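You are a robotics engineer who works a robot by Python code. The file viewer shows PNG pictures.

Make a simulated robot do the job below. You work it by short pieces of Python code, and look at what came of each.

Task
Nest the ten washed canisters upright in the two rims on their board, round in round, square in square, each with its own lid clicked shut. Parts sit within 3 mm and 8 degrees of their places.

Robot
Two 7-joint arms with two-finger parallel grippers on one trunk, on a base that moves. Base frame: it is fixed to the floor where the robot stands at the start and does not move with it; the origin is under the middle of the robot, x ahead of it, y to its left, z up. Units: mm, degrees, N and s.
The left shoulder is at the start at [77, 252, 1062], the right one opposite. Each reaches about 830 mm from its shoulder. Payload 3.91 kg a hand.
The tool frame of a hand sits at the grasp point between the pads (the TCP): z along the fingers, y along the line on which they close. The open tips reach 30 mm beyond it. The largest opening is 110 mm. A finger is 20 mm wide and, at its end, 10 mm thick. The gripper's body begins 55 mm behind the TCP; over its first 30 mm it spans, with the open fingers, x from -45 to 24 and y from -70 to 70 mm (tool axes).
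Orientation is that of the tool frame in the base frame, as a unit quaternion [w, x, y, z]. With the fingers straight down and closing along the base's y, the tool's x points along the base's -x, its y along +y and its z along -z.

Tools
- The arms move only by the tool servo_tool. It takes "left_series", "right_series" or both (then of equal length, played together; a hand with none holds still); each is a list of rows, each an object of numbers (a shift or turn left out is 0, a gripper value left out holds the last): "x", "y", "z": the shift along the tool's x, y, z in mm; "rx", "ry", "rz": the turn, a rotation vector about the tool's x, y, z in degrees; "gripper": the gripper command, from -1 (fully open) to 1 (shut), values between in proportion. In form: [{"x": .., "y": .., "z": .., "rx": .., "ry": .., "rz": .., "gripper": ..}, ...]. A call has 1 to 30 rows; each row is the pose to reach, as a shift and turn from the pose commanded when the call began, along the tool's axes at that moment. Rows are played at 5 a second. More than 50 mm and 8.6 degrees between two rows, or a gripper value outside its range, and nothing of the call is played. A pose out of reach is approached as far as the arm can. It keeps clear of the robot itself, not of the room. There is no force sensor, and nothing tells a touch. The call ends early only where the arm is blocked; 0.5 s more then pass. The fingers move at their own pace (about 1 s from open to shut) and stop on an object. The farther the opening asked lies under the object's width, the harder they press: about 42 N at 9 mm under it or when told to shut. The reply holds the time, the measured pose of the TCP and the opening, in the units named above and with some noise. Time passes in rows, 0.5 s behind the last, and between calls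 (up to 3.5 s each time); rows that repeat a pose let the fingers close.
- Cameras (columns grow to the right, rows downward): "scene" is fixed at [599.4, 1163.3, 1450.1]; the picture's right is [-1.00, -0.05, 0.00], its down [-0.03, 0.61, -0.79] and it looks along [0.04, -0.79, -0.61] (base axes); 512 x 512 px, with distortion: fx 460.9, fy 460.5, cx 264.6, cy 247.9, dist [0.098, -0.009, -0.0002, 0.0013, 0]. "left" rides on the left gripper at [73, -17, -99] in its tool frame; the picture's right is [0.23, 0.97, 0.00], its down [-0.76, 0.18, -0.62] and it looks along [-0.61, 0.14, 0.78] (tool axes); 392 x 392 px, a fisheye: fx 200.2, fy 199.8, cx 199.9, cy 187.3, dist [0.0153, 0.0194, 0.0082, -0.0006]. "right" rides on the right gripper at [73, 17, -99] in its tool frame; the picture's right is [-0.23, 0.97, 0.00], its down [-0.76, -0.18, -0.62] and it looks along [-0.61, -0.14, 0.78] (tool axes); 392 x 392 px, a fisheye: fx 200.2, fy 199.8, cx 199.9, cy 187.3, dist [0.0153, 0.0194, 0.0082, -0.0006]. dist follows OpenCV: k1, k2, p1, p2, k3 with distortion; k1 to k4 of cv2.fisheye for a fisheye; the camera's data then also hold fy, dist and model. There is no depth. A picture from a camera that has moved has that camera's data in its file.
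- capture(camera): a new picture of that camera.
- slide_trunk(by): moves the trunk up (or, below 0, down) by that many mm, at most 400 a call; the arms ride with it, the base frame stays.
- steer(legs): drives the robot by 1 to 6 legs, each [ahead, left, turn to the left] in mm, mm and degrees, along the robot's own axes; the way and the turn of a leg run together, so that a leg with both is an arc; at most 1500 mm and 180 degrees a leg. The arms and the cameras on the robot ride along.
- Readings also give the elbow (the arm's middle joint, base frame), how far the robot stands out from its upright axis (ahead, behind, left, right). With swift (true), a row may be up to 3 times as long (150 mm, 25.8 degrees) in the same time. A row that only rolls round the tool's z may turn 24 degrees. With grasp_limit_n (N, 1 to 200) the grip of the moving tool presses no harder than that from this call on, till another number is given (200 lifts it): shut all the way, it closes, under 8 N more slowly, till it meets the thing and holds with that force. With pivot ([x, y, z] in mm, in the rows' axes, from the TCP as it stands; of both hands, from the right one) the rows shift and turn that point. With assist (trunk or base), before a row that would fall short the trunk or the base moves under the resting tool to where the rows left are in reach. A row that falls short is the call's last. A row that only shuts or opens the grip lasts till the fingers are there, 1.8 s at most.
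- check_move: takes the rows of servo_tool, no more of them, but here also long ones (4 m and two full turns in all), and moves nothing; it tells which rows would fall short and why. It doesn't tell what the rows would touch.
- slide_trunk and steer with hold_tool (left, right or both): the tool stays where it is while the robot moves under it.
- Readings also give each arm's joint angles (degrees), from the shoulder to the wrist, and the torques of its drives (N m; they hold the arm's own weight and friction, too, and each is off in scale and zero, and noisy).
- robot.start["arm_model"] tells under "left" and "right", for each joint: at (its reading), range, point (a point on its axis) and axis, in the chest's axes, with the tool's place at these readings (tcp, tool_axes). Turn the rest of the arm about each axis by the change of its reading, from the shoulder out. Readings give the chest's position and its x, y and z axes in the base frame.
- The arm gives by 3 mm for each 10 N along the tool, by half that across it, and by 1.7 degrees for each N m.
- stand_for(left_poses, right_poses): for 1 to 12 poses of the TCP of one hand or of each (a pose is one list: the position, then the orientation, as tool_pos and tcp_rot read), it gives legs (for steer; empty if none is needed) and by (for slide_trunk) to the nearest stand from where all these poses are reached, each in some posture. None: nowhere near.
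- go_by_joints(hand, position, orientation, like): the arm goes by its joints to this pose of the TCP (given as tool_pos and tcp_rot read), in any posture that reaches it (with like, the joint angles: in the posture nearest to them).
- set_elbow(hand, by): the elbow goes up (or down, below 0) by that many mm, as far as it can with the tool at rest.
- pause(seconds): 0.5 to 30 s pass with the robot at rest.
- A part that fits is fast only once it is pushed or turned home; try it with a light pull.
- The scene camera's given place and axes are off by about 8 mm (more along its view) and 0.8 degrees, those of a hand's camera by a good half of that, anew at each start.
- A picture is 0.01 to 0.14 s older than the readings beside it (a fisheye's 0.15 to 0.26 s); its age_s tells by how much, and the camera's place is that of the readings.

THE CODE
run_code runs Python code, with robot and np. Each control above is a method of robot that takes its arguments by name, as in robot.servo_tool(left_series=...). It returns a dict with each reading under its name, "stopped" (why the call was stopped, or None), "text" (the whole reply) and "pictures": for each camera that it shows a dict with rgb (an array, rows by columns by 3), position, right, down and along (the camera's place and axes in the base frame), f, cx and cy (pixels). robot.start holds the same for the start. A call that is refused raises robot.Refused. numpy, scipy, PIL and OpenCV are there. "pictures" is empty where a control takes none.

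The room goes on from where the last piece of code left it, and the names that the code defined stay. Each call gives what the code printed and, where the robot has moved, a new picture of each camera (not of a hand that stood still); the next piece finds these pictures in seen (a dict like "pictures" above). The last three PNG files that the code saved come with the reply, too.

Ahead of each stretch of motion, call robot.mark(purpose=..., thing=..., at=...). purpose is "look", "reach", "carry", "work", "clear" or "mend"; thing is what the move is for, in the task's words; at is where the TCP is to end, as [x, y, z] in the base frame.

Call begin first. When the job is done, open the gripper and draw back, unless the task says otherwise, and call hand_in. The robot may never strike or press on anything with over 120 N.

Request:
begin()

```text
The code runs in /workdir/runs/start0.
time: 0.0
left_tool_pos: [525.8, 200.5, 997.7]
left_tcp_rot: [-0.001, -0.001, 1.0, 0.0]
left_width: 110.0
left_joint angles: [118.7, 36.2, -62.9, 97.0, 90.1, -115.2, 60.2]
left_joint torques: [19.08, 0.11, 7.32, 0.66, -0.06, 0.02, 0.19]
left_elbow: [362.3, 429.5, 1057.9]
right_tool_pos: [406.3, -143.9, 1006.4]
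right_tcp_rot: [-0.001, 0.0, 1.0, 0.0]
right_width: 109.8
right_joint angles: [118.8, 34.4, -60.5, 120.1, -77.9, 115.2, -92.3]
right_joint torques: [15.44, -0.2, 7.37, -1.1, -0.09, -0.08, 0.12]
right_elbow: [369.9, -419.2, 1058.4]
trunk travel left (down, up): [-325.0, 189.0]
robot x, y, heading: [2.9, 0.9, -0.0]
stands out: [577.0, 311.0, 505.0, 493.0]
chest position: [59.4, 0.3, 1071.9]
chest axes: [[0.8457, 0.0, -0.5337], [0.0, 1.0, 0.0], [0.5337, 0.0, 0.8457]]
at 0 s; pictures: scene, right, left
```

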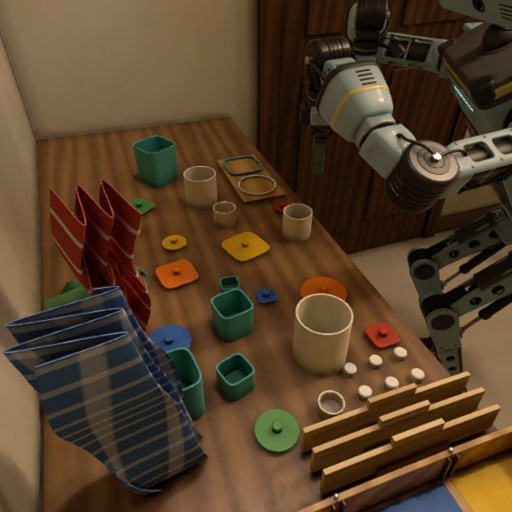

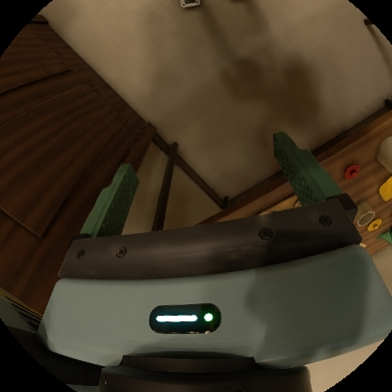

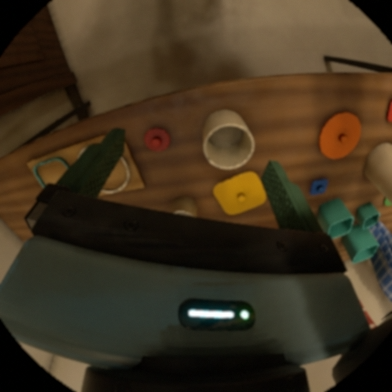

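```python
import pprint
from PIL import Image
s=robot.start
print(s.keys())
for k in s:
    if k not in('pictures',): print(k, s[k])
for c,p in s['pictures'].items():
    print(c,{k:v for k,v in p.items() if k!='rgb'})
im=Image.fromarray(s['pictures']['scene']['rgb'])
im.crop((100,120,450,470)).resize((1400,1400),Image.LANCZOS).save('a.png')
Image.fromarray(s['pictures']['left']['rgb']).resize((1176,1176),Image.LANCZOS).save('b.png')
import os;print(os.listdir('.'))
```

```text
dict_keys(['stopped', 'text', 'time', 'left_tool_pos', 'left_tcp_rot', 'left_width', 'left_joint angles', 'left_joint torques', 'left_elbow', 'right_tool_pos', 'right_tcp_rot', 'right_width', 'right_joint angles', 'right_joint torques', 'right_elbow', 'trunk travel left (down, up)', 'robot x, y, heading', 'stands out', 'chest position', 'chest axes', 'pictures', 'arm_model'])
stopped None
text time: 0.0
left_tool_pos: [525.8, 200.5, 997.7]
left_tcp_rot: [-0.001, -0.001, 1.0, 0.0]
left_width: 110.0
left_joint angles: [118.7, 36.2, -62.9, 97.0, 90.1, -115.2, 60.2]
left_joint torques: [19.08, 0.11, 7.32, 0.66, -0.06, 0.02, 0.19]
left_elbow: [362.3, 429.5, 1057.9]
right_tool_pos: [406.3, -143.9, 1006.4]
right_tcp_rot: [-0.001, 0.0, 1.0, 0.0]
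right_width: 109.8
right_joint angles: [118.8, 34.4, -60.5, 120.1, -77.9, 115.2, -92.3]
right_joint torques: [15.44, -0.2, 7.37, -1.1, -0.09, -0.08, 0.12]
right_elbow: [369.9, -419.2, 1058.4]
trunk travel left (down, up): [-325.0, 189.0]
robot x, y, heading: [2.9, 0.9, -0.0]
stands out: [577.0, 311.0, 505.0, 493.0]
chest position: [59.4, 0.3, 1071.9]
chest axes: [[0.8457, 0.0, -0.5337], [0.0, 1.0, 0.0], [0.5337, 0.0, 0.8457]]
time 0.0
left_tool_pos [525.8, 200.5, 997.7]
left_tcp_rot [-0.001, -0.001, 1.0, 0.0]
left_width 110.0
left_joint angles [118.7, 36.2, -62.9, 97.0, 90.1, -115.2, 60.2]
left_joint torques [19.08, 0.11, 7.32, 0.66, -0.06, 0.02, 0.19]
left_elbow [362.3, 429.5, 1057.9]
right_tool_pos [406.3, -143.9, 1006.4]
right_tcp_rot [-0.001, 0.0, 1.0, 0.0]
right_width 109.8
right_joint angles [118.8, 34.4, -60.5, 120.1, -77.9, 115.2, -92.3]
right_joint torques [15.44, -0.2, 7.37, -1.1, -0.09, -0.08, 0.12]
right_elbow [369.9, -419.2, 1058.4]
trunk travel left (down, up) [-325.0, 189.0]
robot x, y, heading [2.9, 0.9, -0.0]
stands out [577.0, 311.0, 505.0, 493.0]
chest position [59.4, 0.3, 1071.9]
chest axes [[0.8457, 0.0, -0.5337], [0.0, 1.0, 0.0], [0.5337, 0.0, 0.8457]]
arm_model {'left': {'at': [118.72, 36.18, -62.9, 96.99, 90.12, -115.17, 60.17], 'range': [[-66.0, 170.0], [-23.0, 147.0], [-147.0, 147.0], [2.0, 144.0], [-164.0, 164.0], [-115.0, 115.0], [-172.0, 172.0]], 'point': [[20.0, 182.0, 0.0], [20.0, 252.0, 0.0], [90.7, 310.9, 38.7], [262.8, 426.9, 148.6], [299.9, 364.7, 221.5], [332.1, 200.7, 346.9], [361.5, 200.7, 300.4]], 'axis': [[0.0, -1.0, 0.0], [-0.4805, 0.0, 0.877], [-0.7079, -0.5903, -0.3878], [0.6636, -0.3678, -0.6515], [-0.1539, 0.7851, -0.6], [-0.7335, -0.4976, -0.4629], [-0.5337, 0.0, 0.8457]], 'slides': [False, False, False, False, False, False,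 False], 'tcp': [433.5, 200.7, 186.2], 'tool_axes': [[-0.8457, -0.0002, -0.5337], [-0.0001, 1.0, -0.0001], [0.5337, 0.0, -0.8457]]}, 'right': {'at': [118.85, 34.4, -60.46, 120.09, -77.92, 115.16, -92.35], 'range': [[-66.0, 170.0], [-23.0, 147.0], [-147.0, 147.0], [2.0, 144.0], [-164.0, 164.0], [-115.0, 115.0], [-172.0, 172.0]], 'point': [[20.0, -182.0, 0.0], [20.0, -252.0, 0.0], [92.2, -308.4, 39.7], [266.3, -418.5, 152.6], [268.7, -333.4, 210.2], [227.8, -144.5, 289.5], [257.2, -144.5, 243.0]], 'axis': [[0.0, -1.0, 0.0], [0.4825, 0.0, -0.8759], [0.7227, -0.565, 0.3981], [-0.6638, -0.4068, 0.6277], [-0.1957, 0.9044, 0.3792], [-0.8448, 0.0409, -0.5335], [0.5339, -0.0001, -0.8455]], 'slides': [False, False, False, False, False, False, False], 'tcp': [329.3, -144.5, 128.8], 'tool_axes': [[-0.8455, -0.0001, -0.5339], [0.0, 1.0, -0.0001], [0.5339, -0.0001, -0.8455]]}}
scene {'position': array([ 599.4, 1163.3, 1450.1]), 'right': array([-0.9986, -0.0537,  0.    ]), 'down': array([-0.0328,  0.6098, -0.7918]), 'along': array([ 0.0425, -0.7907, -0.6107]), 'f': 460.9, 'cx': 264.6, 'cy': 247.9, 'fy': 460.5, 'dist': array([ 0.098 , -0.009 , -0.0002,  0.0013,  0.    ]), 'model': 'radial', 'age_s': 0.094}
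right {'position': array([ 334.7, -127.2, 1105.2]), 'right': array([0.2251, 0.9744, 0.002 ]), 'down': array([ 0.7621, -0.1774,  0.6227]), 'along': array([ 0.607 , -0.1387, -0.7826]), 'f': 200.2, 'cx': 199.9, 'cy': 187.3, 'fy': 199.8, 'dist': array([ 0.0153,  0.0194,  0.0082, -0.0006]), 'model': 'fisheye', 'age_s': 0.202}
left {'position': array([ 452.2,  184.1, 1099.3]), 'right': array([-0.2262,  0.9741, -0.001 ]), 'down': array([0.7621, 0.1776, 0.6226]), 'along': array([ 0.6066,  0.14  , -0.7826]), 'f': 200.2, 'cx': 199.9, 'cy': 187.3, 'fy': 199.8, 'dist': array([ 0.0153,  0.0194,  0.0082, -0.0006]), 'model': 'fisheye', 'age_s': 0.19}
['now.json', '.link', '.new', 'a.png', '.mark', '.shown', 'printed.txt', 'pics', 'b.png']
at 0 s; pictures: a.png, b.png
```

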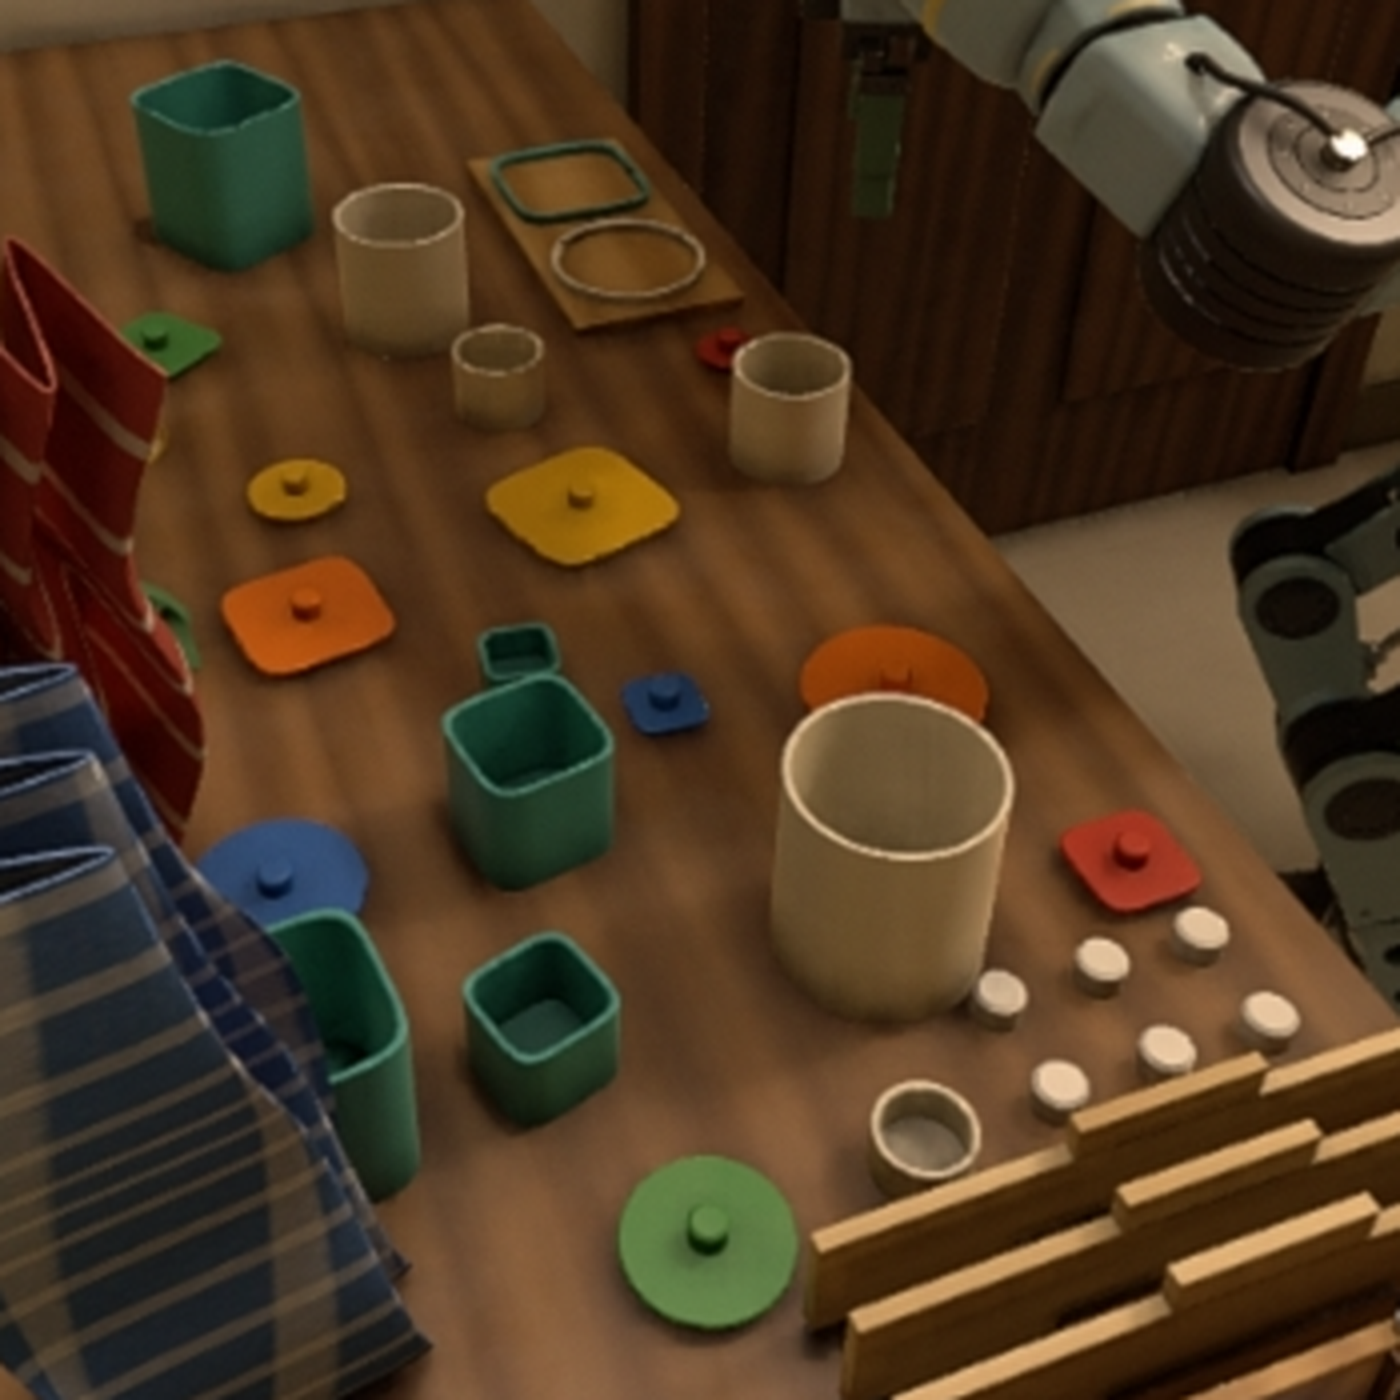

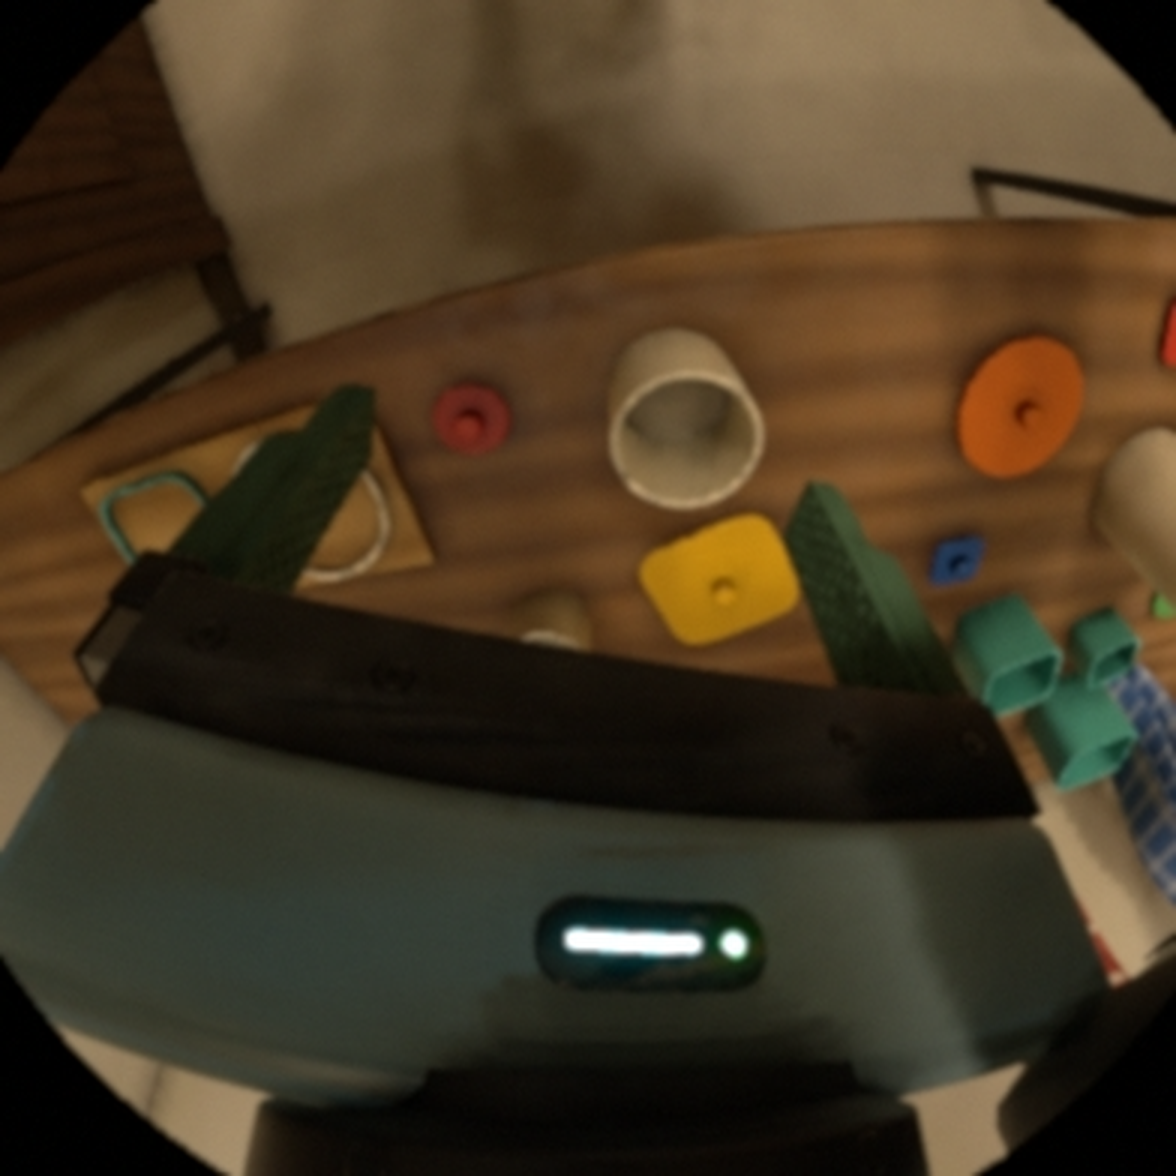

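```python
import cv2, time
from scipy.spatial.transform import Rotation as Rot
from scipy.optimize import least_squares
def Rc(p): return np.array([p['right'],p['down'],p['along']],float)
def proj(p,X):
    X=np.atleast_2d(np.asarray(X,float))
    Y=(X-p['position'])@Rc(p).T
    d=p['dist']
    if p['model']=='fisheye':
        r=np.hypot(Y[:,0],Y[:,1]); th=np.arctan2(r,Y[:,2])
        td=th*(1+d[0]*th**2+d[1]*th**4+d[2]*th**6+d[3]*th**8)
        sc=td/np.maximum(r,1e-9)
        x=Y[:,0]*sc;y=Y[:,1]*sc
    else:
        a=Y[:,0]/Y[:,2];b=Y[:,1]/Y[:,2];r2=a*a+b*b
        k=1+d[0]*r2+d[1]*r2*r2+d[4]*r2**3
        x=a*k+2*d[2]*a*b+d[3]*(r2+2*a*a); y=b*k+d[2]*(r2+2*b*b)+2*d[3]*a*b
    return np.stack([p['f']*x+p['cx'],p['fy']*y+p['cy']],1)
def ray(p,uv):
    uv=np.atleast_2d(np.asarray(uv,float))
    x=(uv[:,0]-p['cx'])/p['f'];y=(uv[:,1]-p['cy'])/p['fy'];d=p['dist']
    if p['model']=='fisheye':
        td=np.hypot(x,y);th=td.copy()
        for i in range(20):
            f=th*(1+d[0]*th**2+d[1]*th**4+d[2]*th**6+d[3]*th**8)-td
            th-=f/(1+3*d[0]*th**2+5*d[1]*th**4+7*d[2]*th**6+9*d[3]*th**8)
        s_=np.sin(th)/np.maximum(td,1e-9)
        v=np.stack([x*s_,y*s_,np.cos(th)],1)
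    else:
        a=x.copy();b=y.copy()
        for i in range(30):
            r2=a*a+b*b;k=1+d[0]*r2+d[1]*r2*r2+d[4]*r2**3
            a=(x-(2*d[2]*a*b+d[3]*(r2+2*a*a)))/k; b=(y-(d[2]*(r2+2*b*b)+2*d[3]*a*b))/k
        v=np.stack([a,b,np.ones_like(a)],1); v/=np.linalg.norm(v,axis=1)[:,None]
    return v@Rc(p)
def onz(p,uv,z):
    r=ray(p,uv); t=(z-p['position'][2])/r[:,2]
    return p['position']+r*t[:,None]
def tri(obs):
    A=np.zeros((3,3));b=np.zeros(3)
    for p,uv in obs:
        r=ray(p,uv)[0];M=np.eye(3)-np.outer(r,r);A+=M;b+=M@p['position']
    X=np.linalg.solve(A,b)
    return X,[np.linalg.norm(np.cross(ray(p,uv)[0],X-p['position'])) for p,uv in obs]
def avgcap(cam,n=6):
    ps=[];
    for i in range(n):
        r=robot.capture(camera=cam); ps.append(r['pictures'][cam])
    p=dict(ps[-1]); p['rgb']=np.mean([q['rgb'].astype(float) for q in ps],0)
    for k in('position','right','down','along'): p[k]=np.mean([q[k] for q in ps],0)
    return p,r
t=time.time()
S0,r=avgcap('scene',8)
print(r['text'],time.time()-t)
L0,r=avgcap('left',6)
R0,r=avgcap('right',6)
print(r['text'])
def show(p,box,sc,name,gam=0.75,pts=None,grid=False):
    a=np.clip(p['rgb'],0,255).astype(np.float32)
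    a=255*(a/255)**gam
    x0,y0,x1,y1=box
    a=cv2.resize(a[y0:y1,x0:x1],None,fx=sc,fy=sc,interpolation=cv2.INTER_CUBIC)
    a=np.ascontiguousarray(np.clip(a,0,255).astype(np.uint8))
    if grid:
        st=grid
        for x in range((x0//st+1)*st,x1,st):
            X=int((x-x0+.5)*sc); cv2.line(a,(X,0),(X,8),(255,255,255),1); cv2.putText(a,str(x),(X-12,22),0,0.4,(255,255,255),1)
        for y in range((y0//st+1)*st,y1,st):
            Y=int((y-y0+.5)*sc); cv2.line(a,(0,Y),(8,Y),(255,255,255),1); cv2.putText(a,str(y),(10,Y+4),0,0.4,(255,255,255),1)
    if pts is not None:
        for P,col in pts:
            for u,v in P:
                cv2.circle(a,(int(round((u-x0+.5)*sc-.5)),int(round((v-y0+.5)*sc-.5))),1,col,-1)
    if name: Image.fromarray(a).save(name)
    return a
show(S0,(110,120,330,300),6,'a.png',grid=20)
show(S0,(130,260,440,470),4.5,'b.png',grid=20)
show(R0,(250,90,392,290),6,'c.png',grid=20)
```

```text
taken 5.070293426513672
taken
at 0 s; pictures: a.png, b.png, c.png
```

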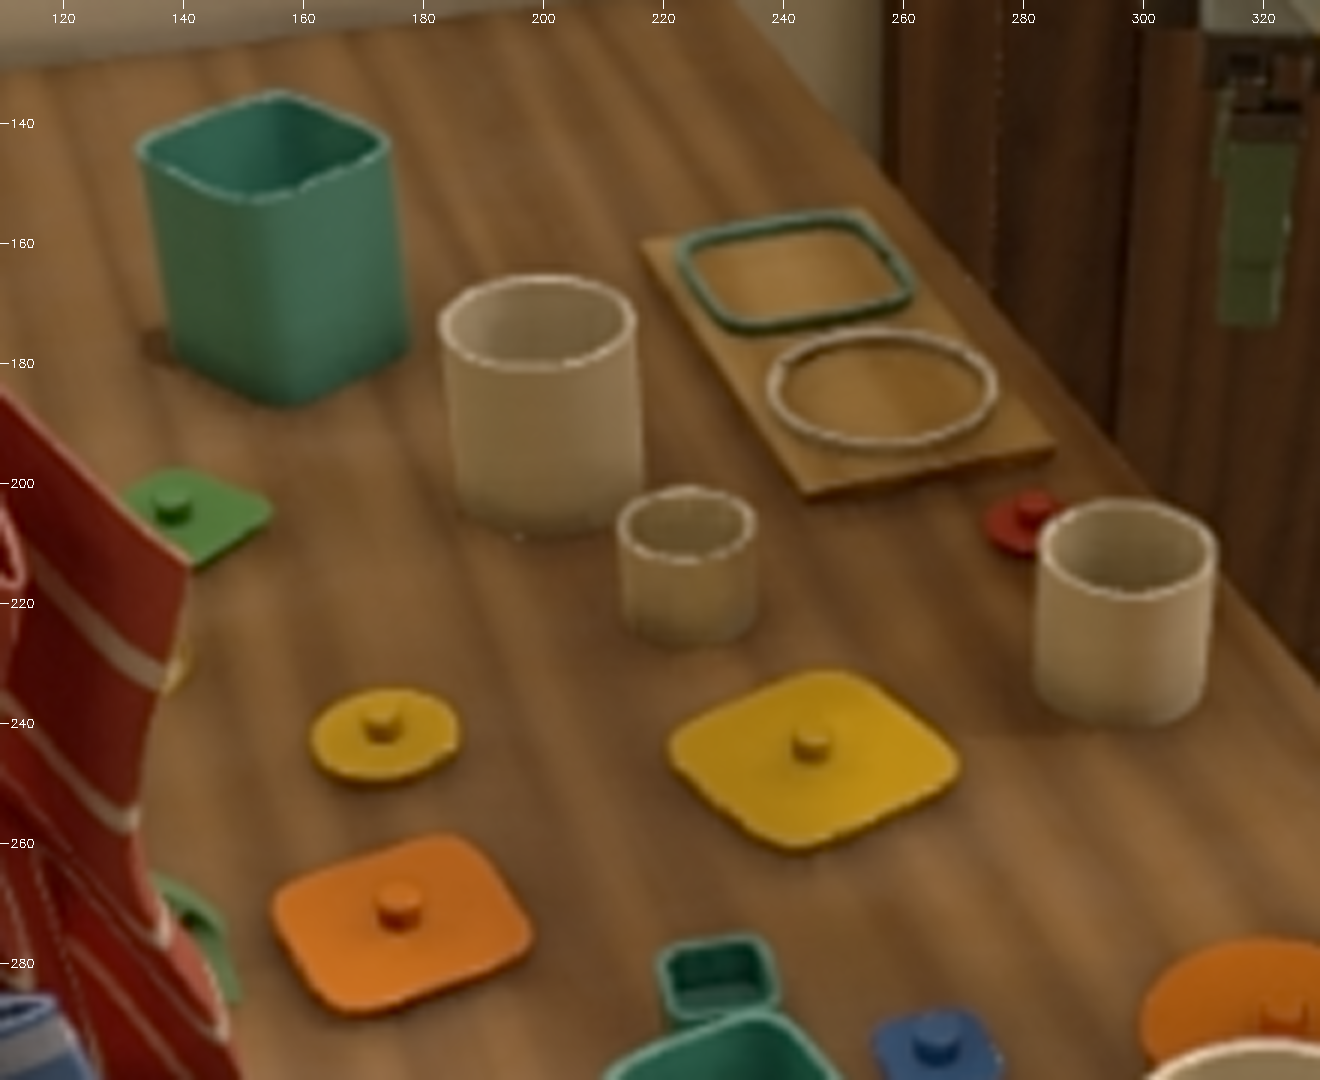

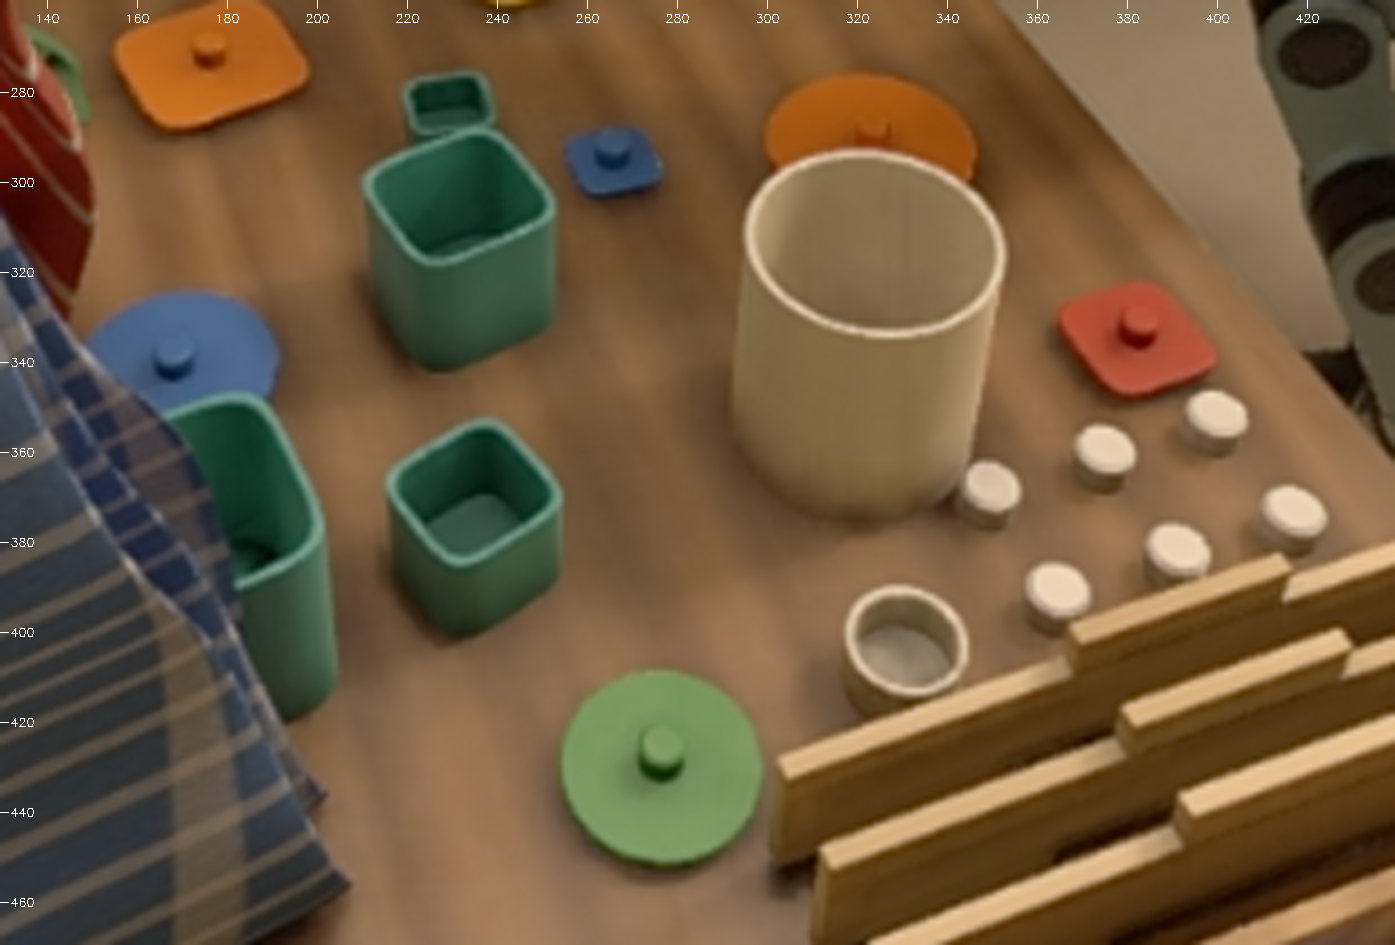

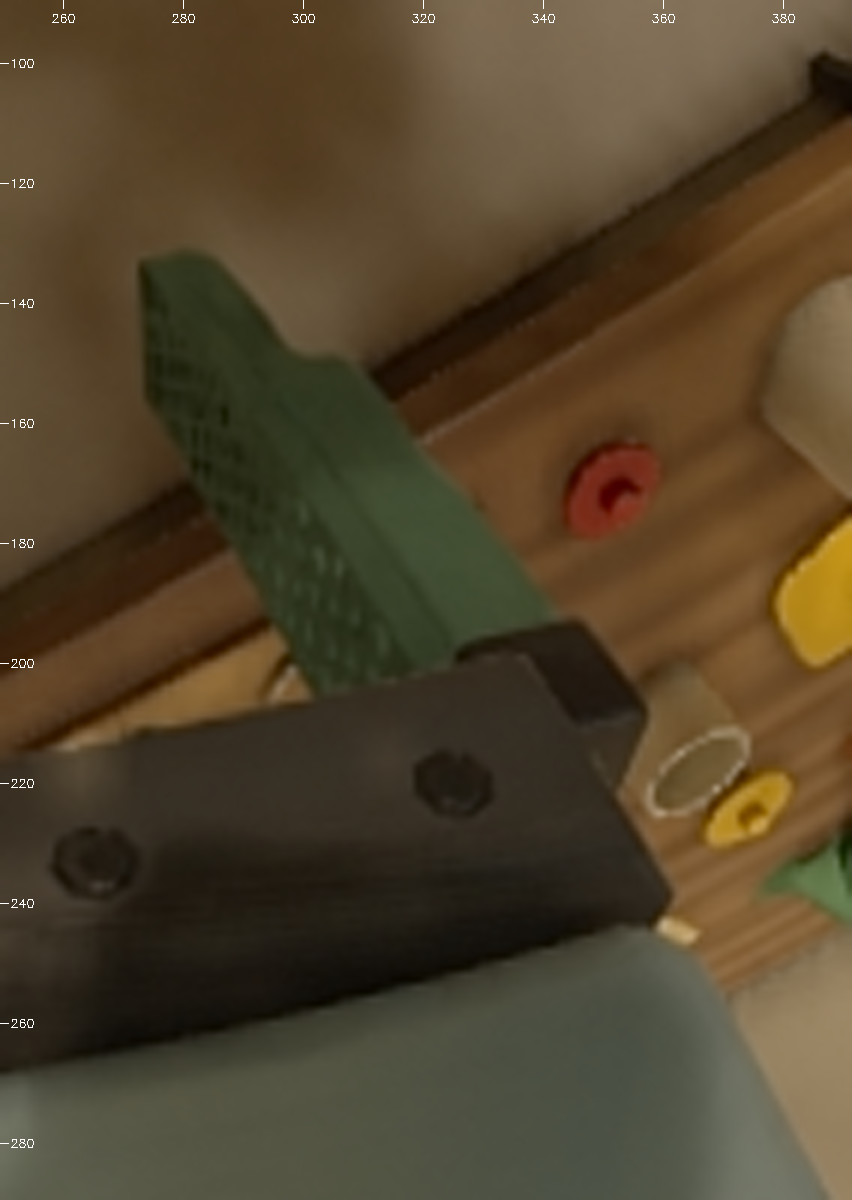

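```python
pairs={'redR':((282.2,202.8),(155.5,141.5)),'yelS':((244.8,242.5),(240.8,197.5)),'orR':((323.9,287.3),(342.8,136.8)),'bluS':((265.5,291.7),(320.2,186.8)),
'boardc':((243.5,201.3),(144,187.3)),'boardc2':((252.5,154),(27,163))}
for k,(a,b) in pairs.items():
    print(k,tri([(S0,a),(L0,b)]))
print(tri([(S0,(282.2,202.8)),(R0,(353.2,172.5))]))
print(tri([(L0,(155.5,141.5)),(R0,(353.2,172.5))]))
show(L0,(0,80,200,240),7,'a.png',grid=20)
show(L0,(192,80,392,280),7,'b.png',grid=20)
show(S0,(0,0,512,512),2.6,'c.png',grid=40)
```

```text
redR (array([605.26780489, 143.72668796, 809.71818794]), [np.float64(3.9241222716313384), np.float64(3.9244124890401544)])
yelS (array([687.68963418, 319.4238644 , 809.61600162]), [np.float64(3.4716827138013358), np.float64(3.471920918096031)])
orR (array([510.07484116, 460.47219148, 809.67522625]), [np.float64(5.942779722362509), np.float64(5.942949086836167)])
bluS (array([627.53128188, 481.45420873, 808.14352445]), [np.float64(7.329826510131398), np.float64(7.329945096130914)])
boardc (array([709.08983248, 130.55293118, 803.29349273]), [np.float64(2.2931189382478556), np.float64(2.293467586068464)])
boardc2 (array([ 707.52118282, -156.39916997,  798.20018894]), [np.float64(1.687876664373337), np.float64(1.6879013831537657)])
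(array([603.65951089, 150.76994875, 812.82677267]), [np.float64(5.824350163514805), np.float64(5.824651453718484)])
(array([595.63261218, 146.71684843, 816.25526915]), [np.float64(1.928037006866842), np.float64(1.927858873518474)])
at 0 s; pictures: a.png, b.png, c.png
```

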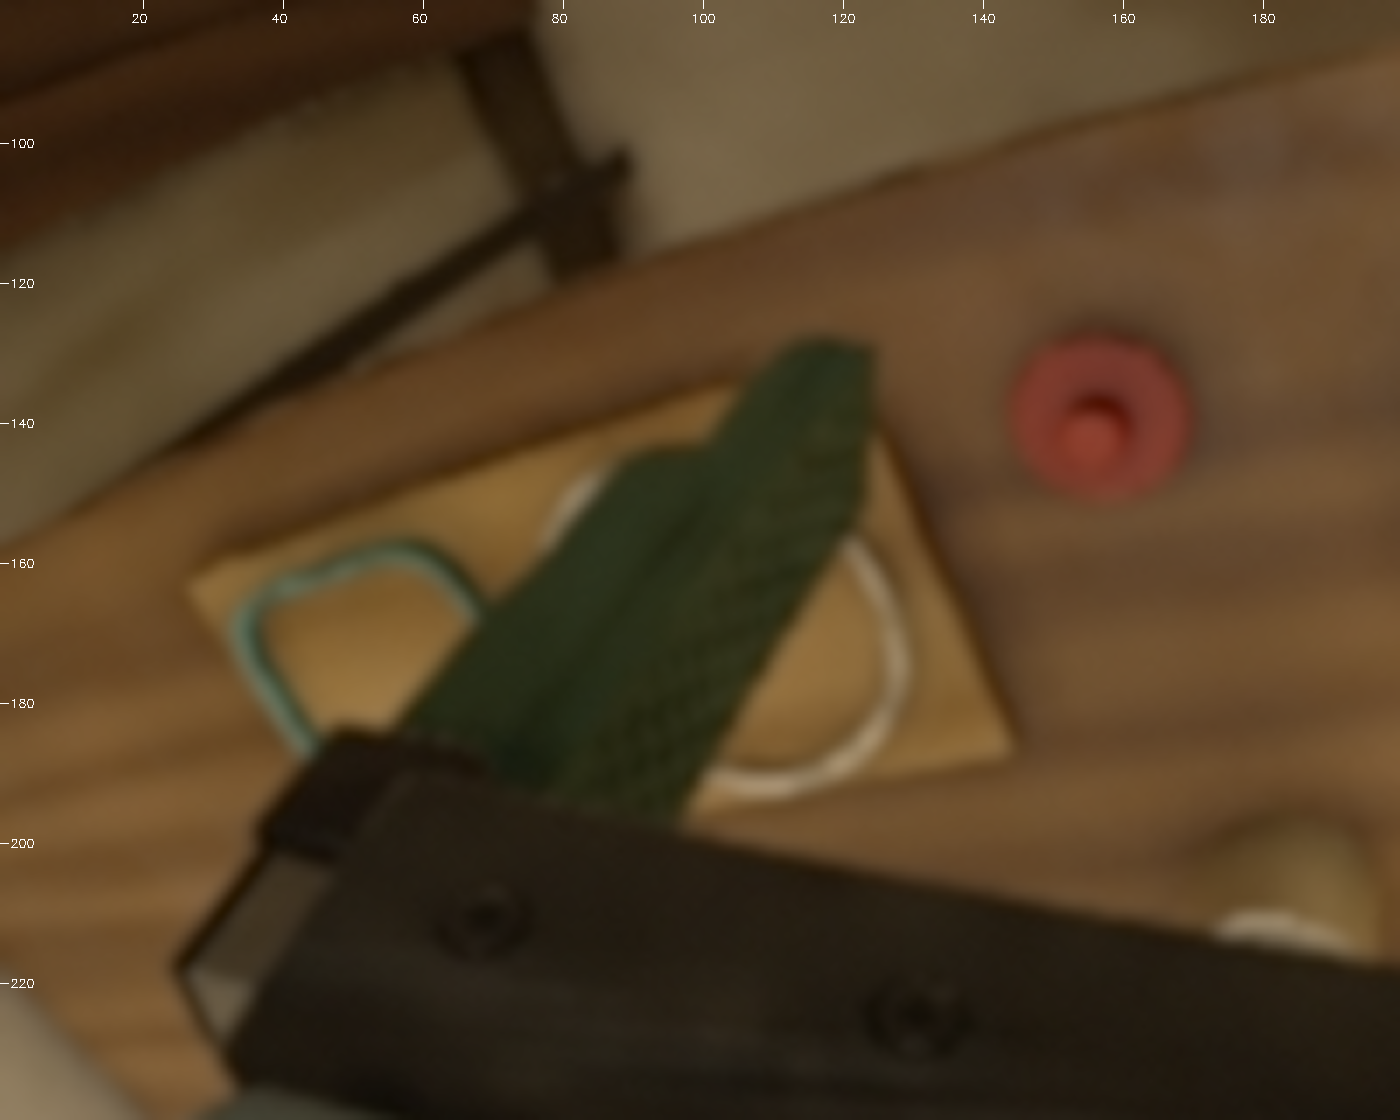

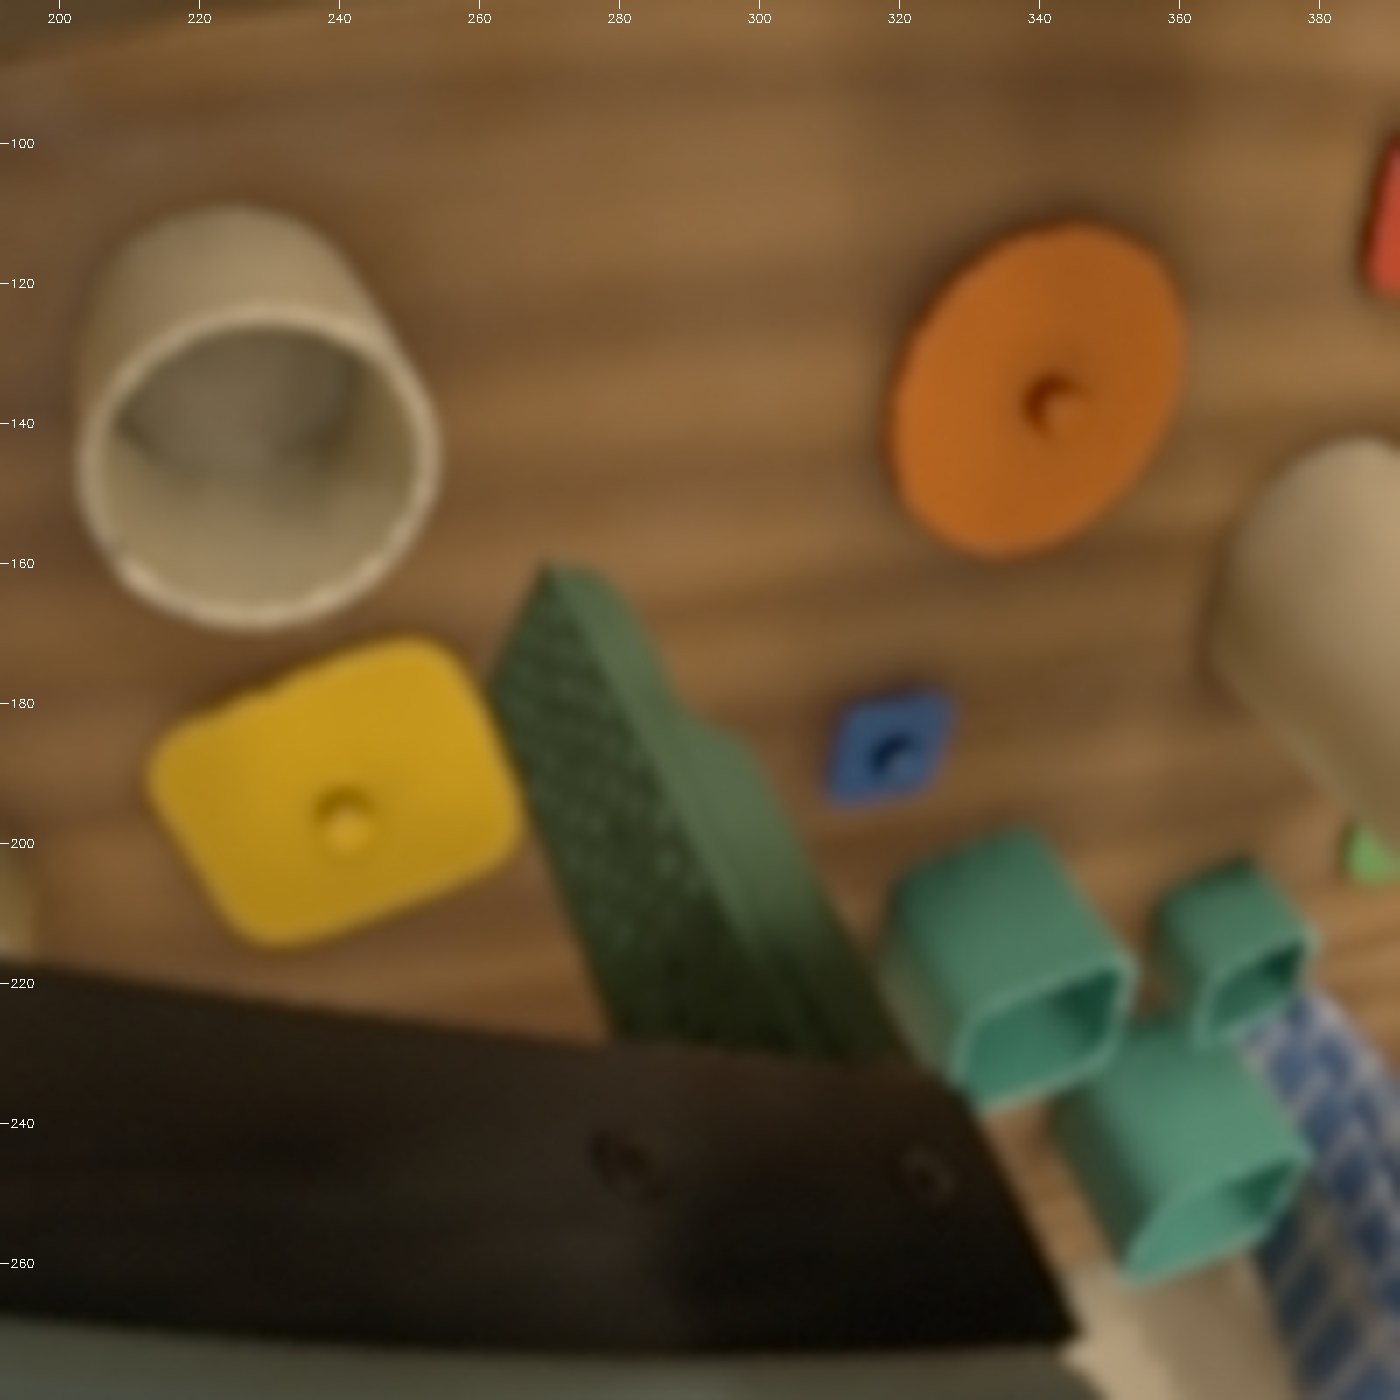

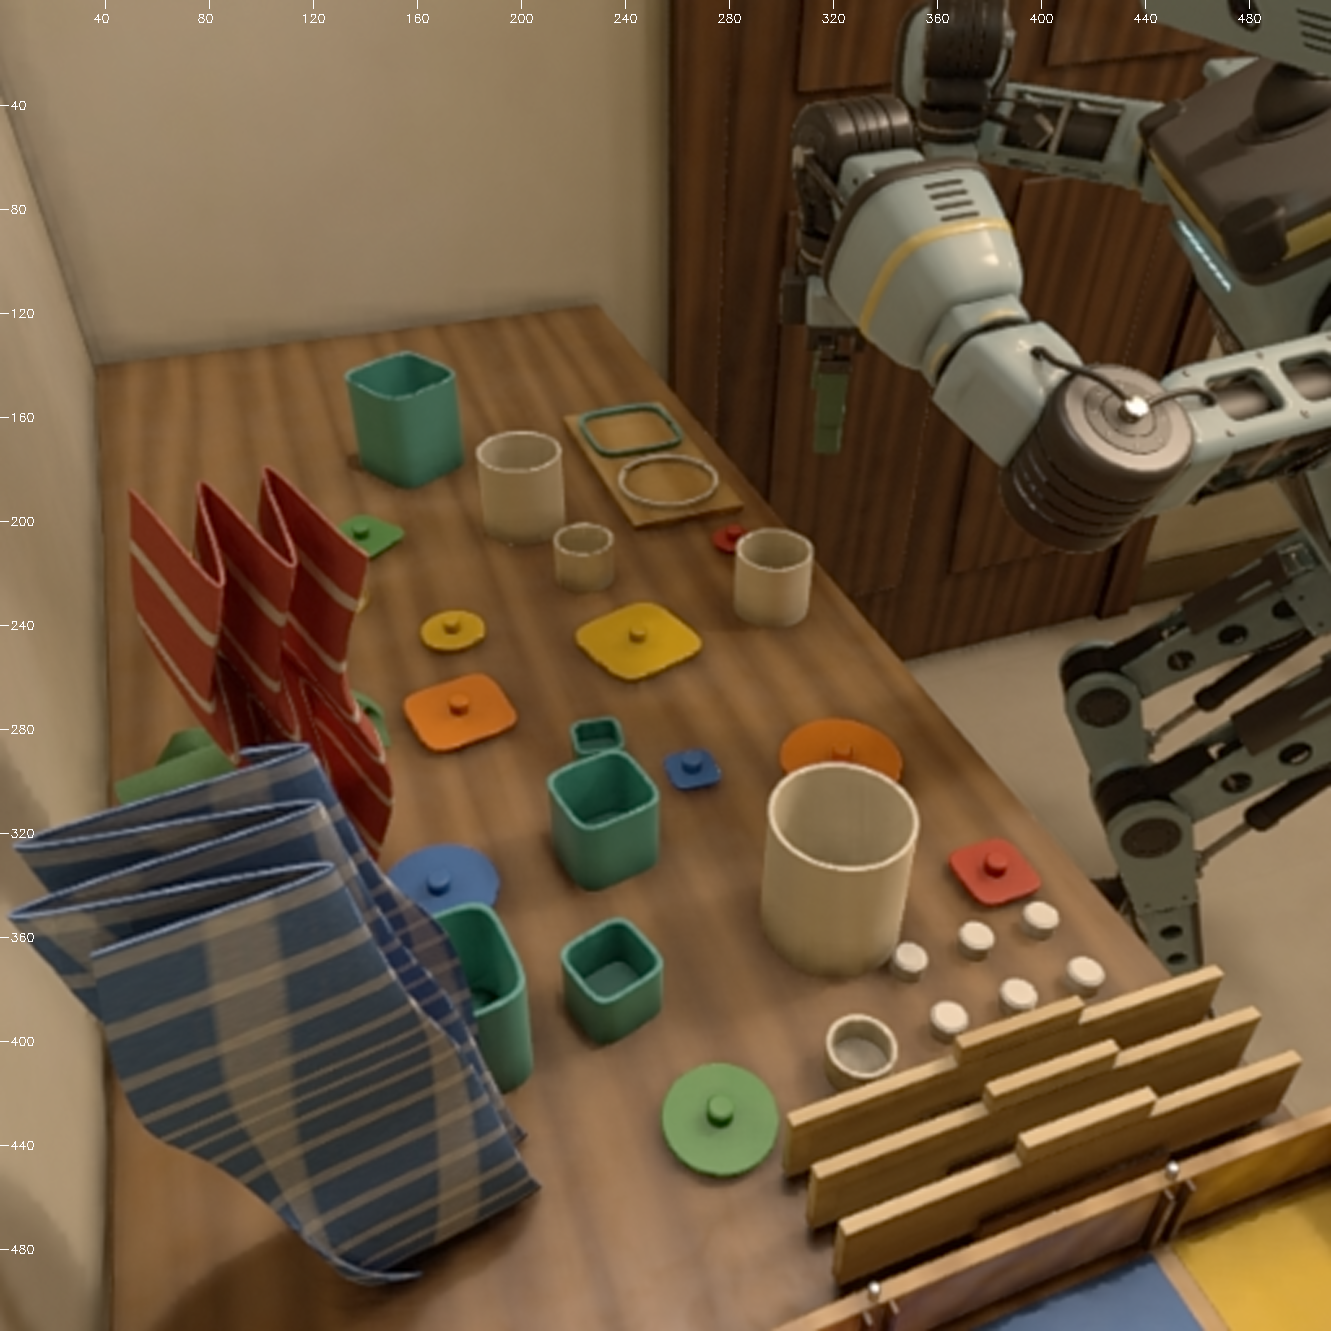

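```python
def topview(p,z,xr,yr,res=1.0,name=None,gam=.75,grid=100):
    xs=np.arange(xr[1],xr[0],-res);ys=np.arange(yr[1],yr[0],-res)
    Y,X=np.meshgrid(ys,xs)
    uv=proj(p,np.stack([X.ravel(),Y.ravel(),np.full(X.size,z)],1)).astype(np.float32)
    a=cv2.remap(np.asarray(p['rgb'],np.float32),uv[:,0].reshape(X.shape),uv[:,1].reshape(X.shape),cv2.INTER_CUBIC)
    a=np.ascontiguousarray((255*(np.clip(a,0,255)/255)**gam).astype(np.uint8))
    if grid:
        for x in np.arange(np.ceil(xr[0]/grid)*grid,xr[1],grid):
            r=int((xr[1]-x)/res); cv2.putText(a,'%d'%x,(2,r-2),0,0.45,(255,255,255),1)
            for y in np.arange(np.ceil(yr[0]/grid)*grid,yr[1],grid):
                c=int((yr[1]-y)/res); cv2.drawMarker(a,(c,r),(255,255,255),0,7,1)
        for y in np.arange(np.ceil(yr[0]/grid)*grid,yr[1],grid):
            c=int((yr[1]-y)/res); cv2.putText(a,'%d'%y,(c-10,12),0,0.45,(255,255,255),1)
    if name: Image.fromarray(a).save(name)
    return a
topview(S0,792,(250,1350),(-500,1050),1.0,'a.png')
topview(L0,792,(250,1350),(-500,1050),1.0,'b.png')
```

```text
at 0 s; pictures: a.png, b.png
```

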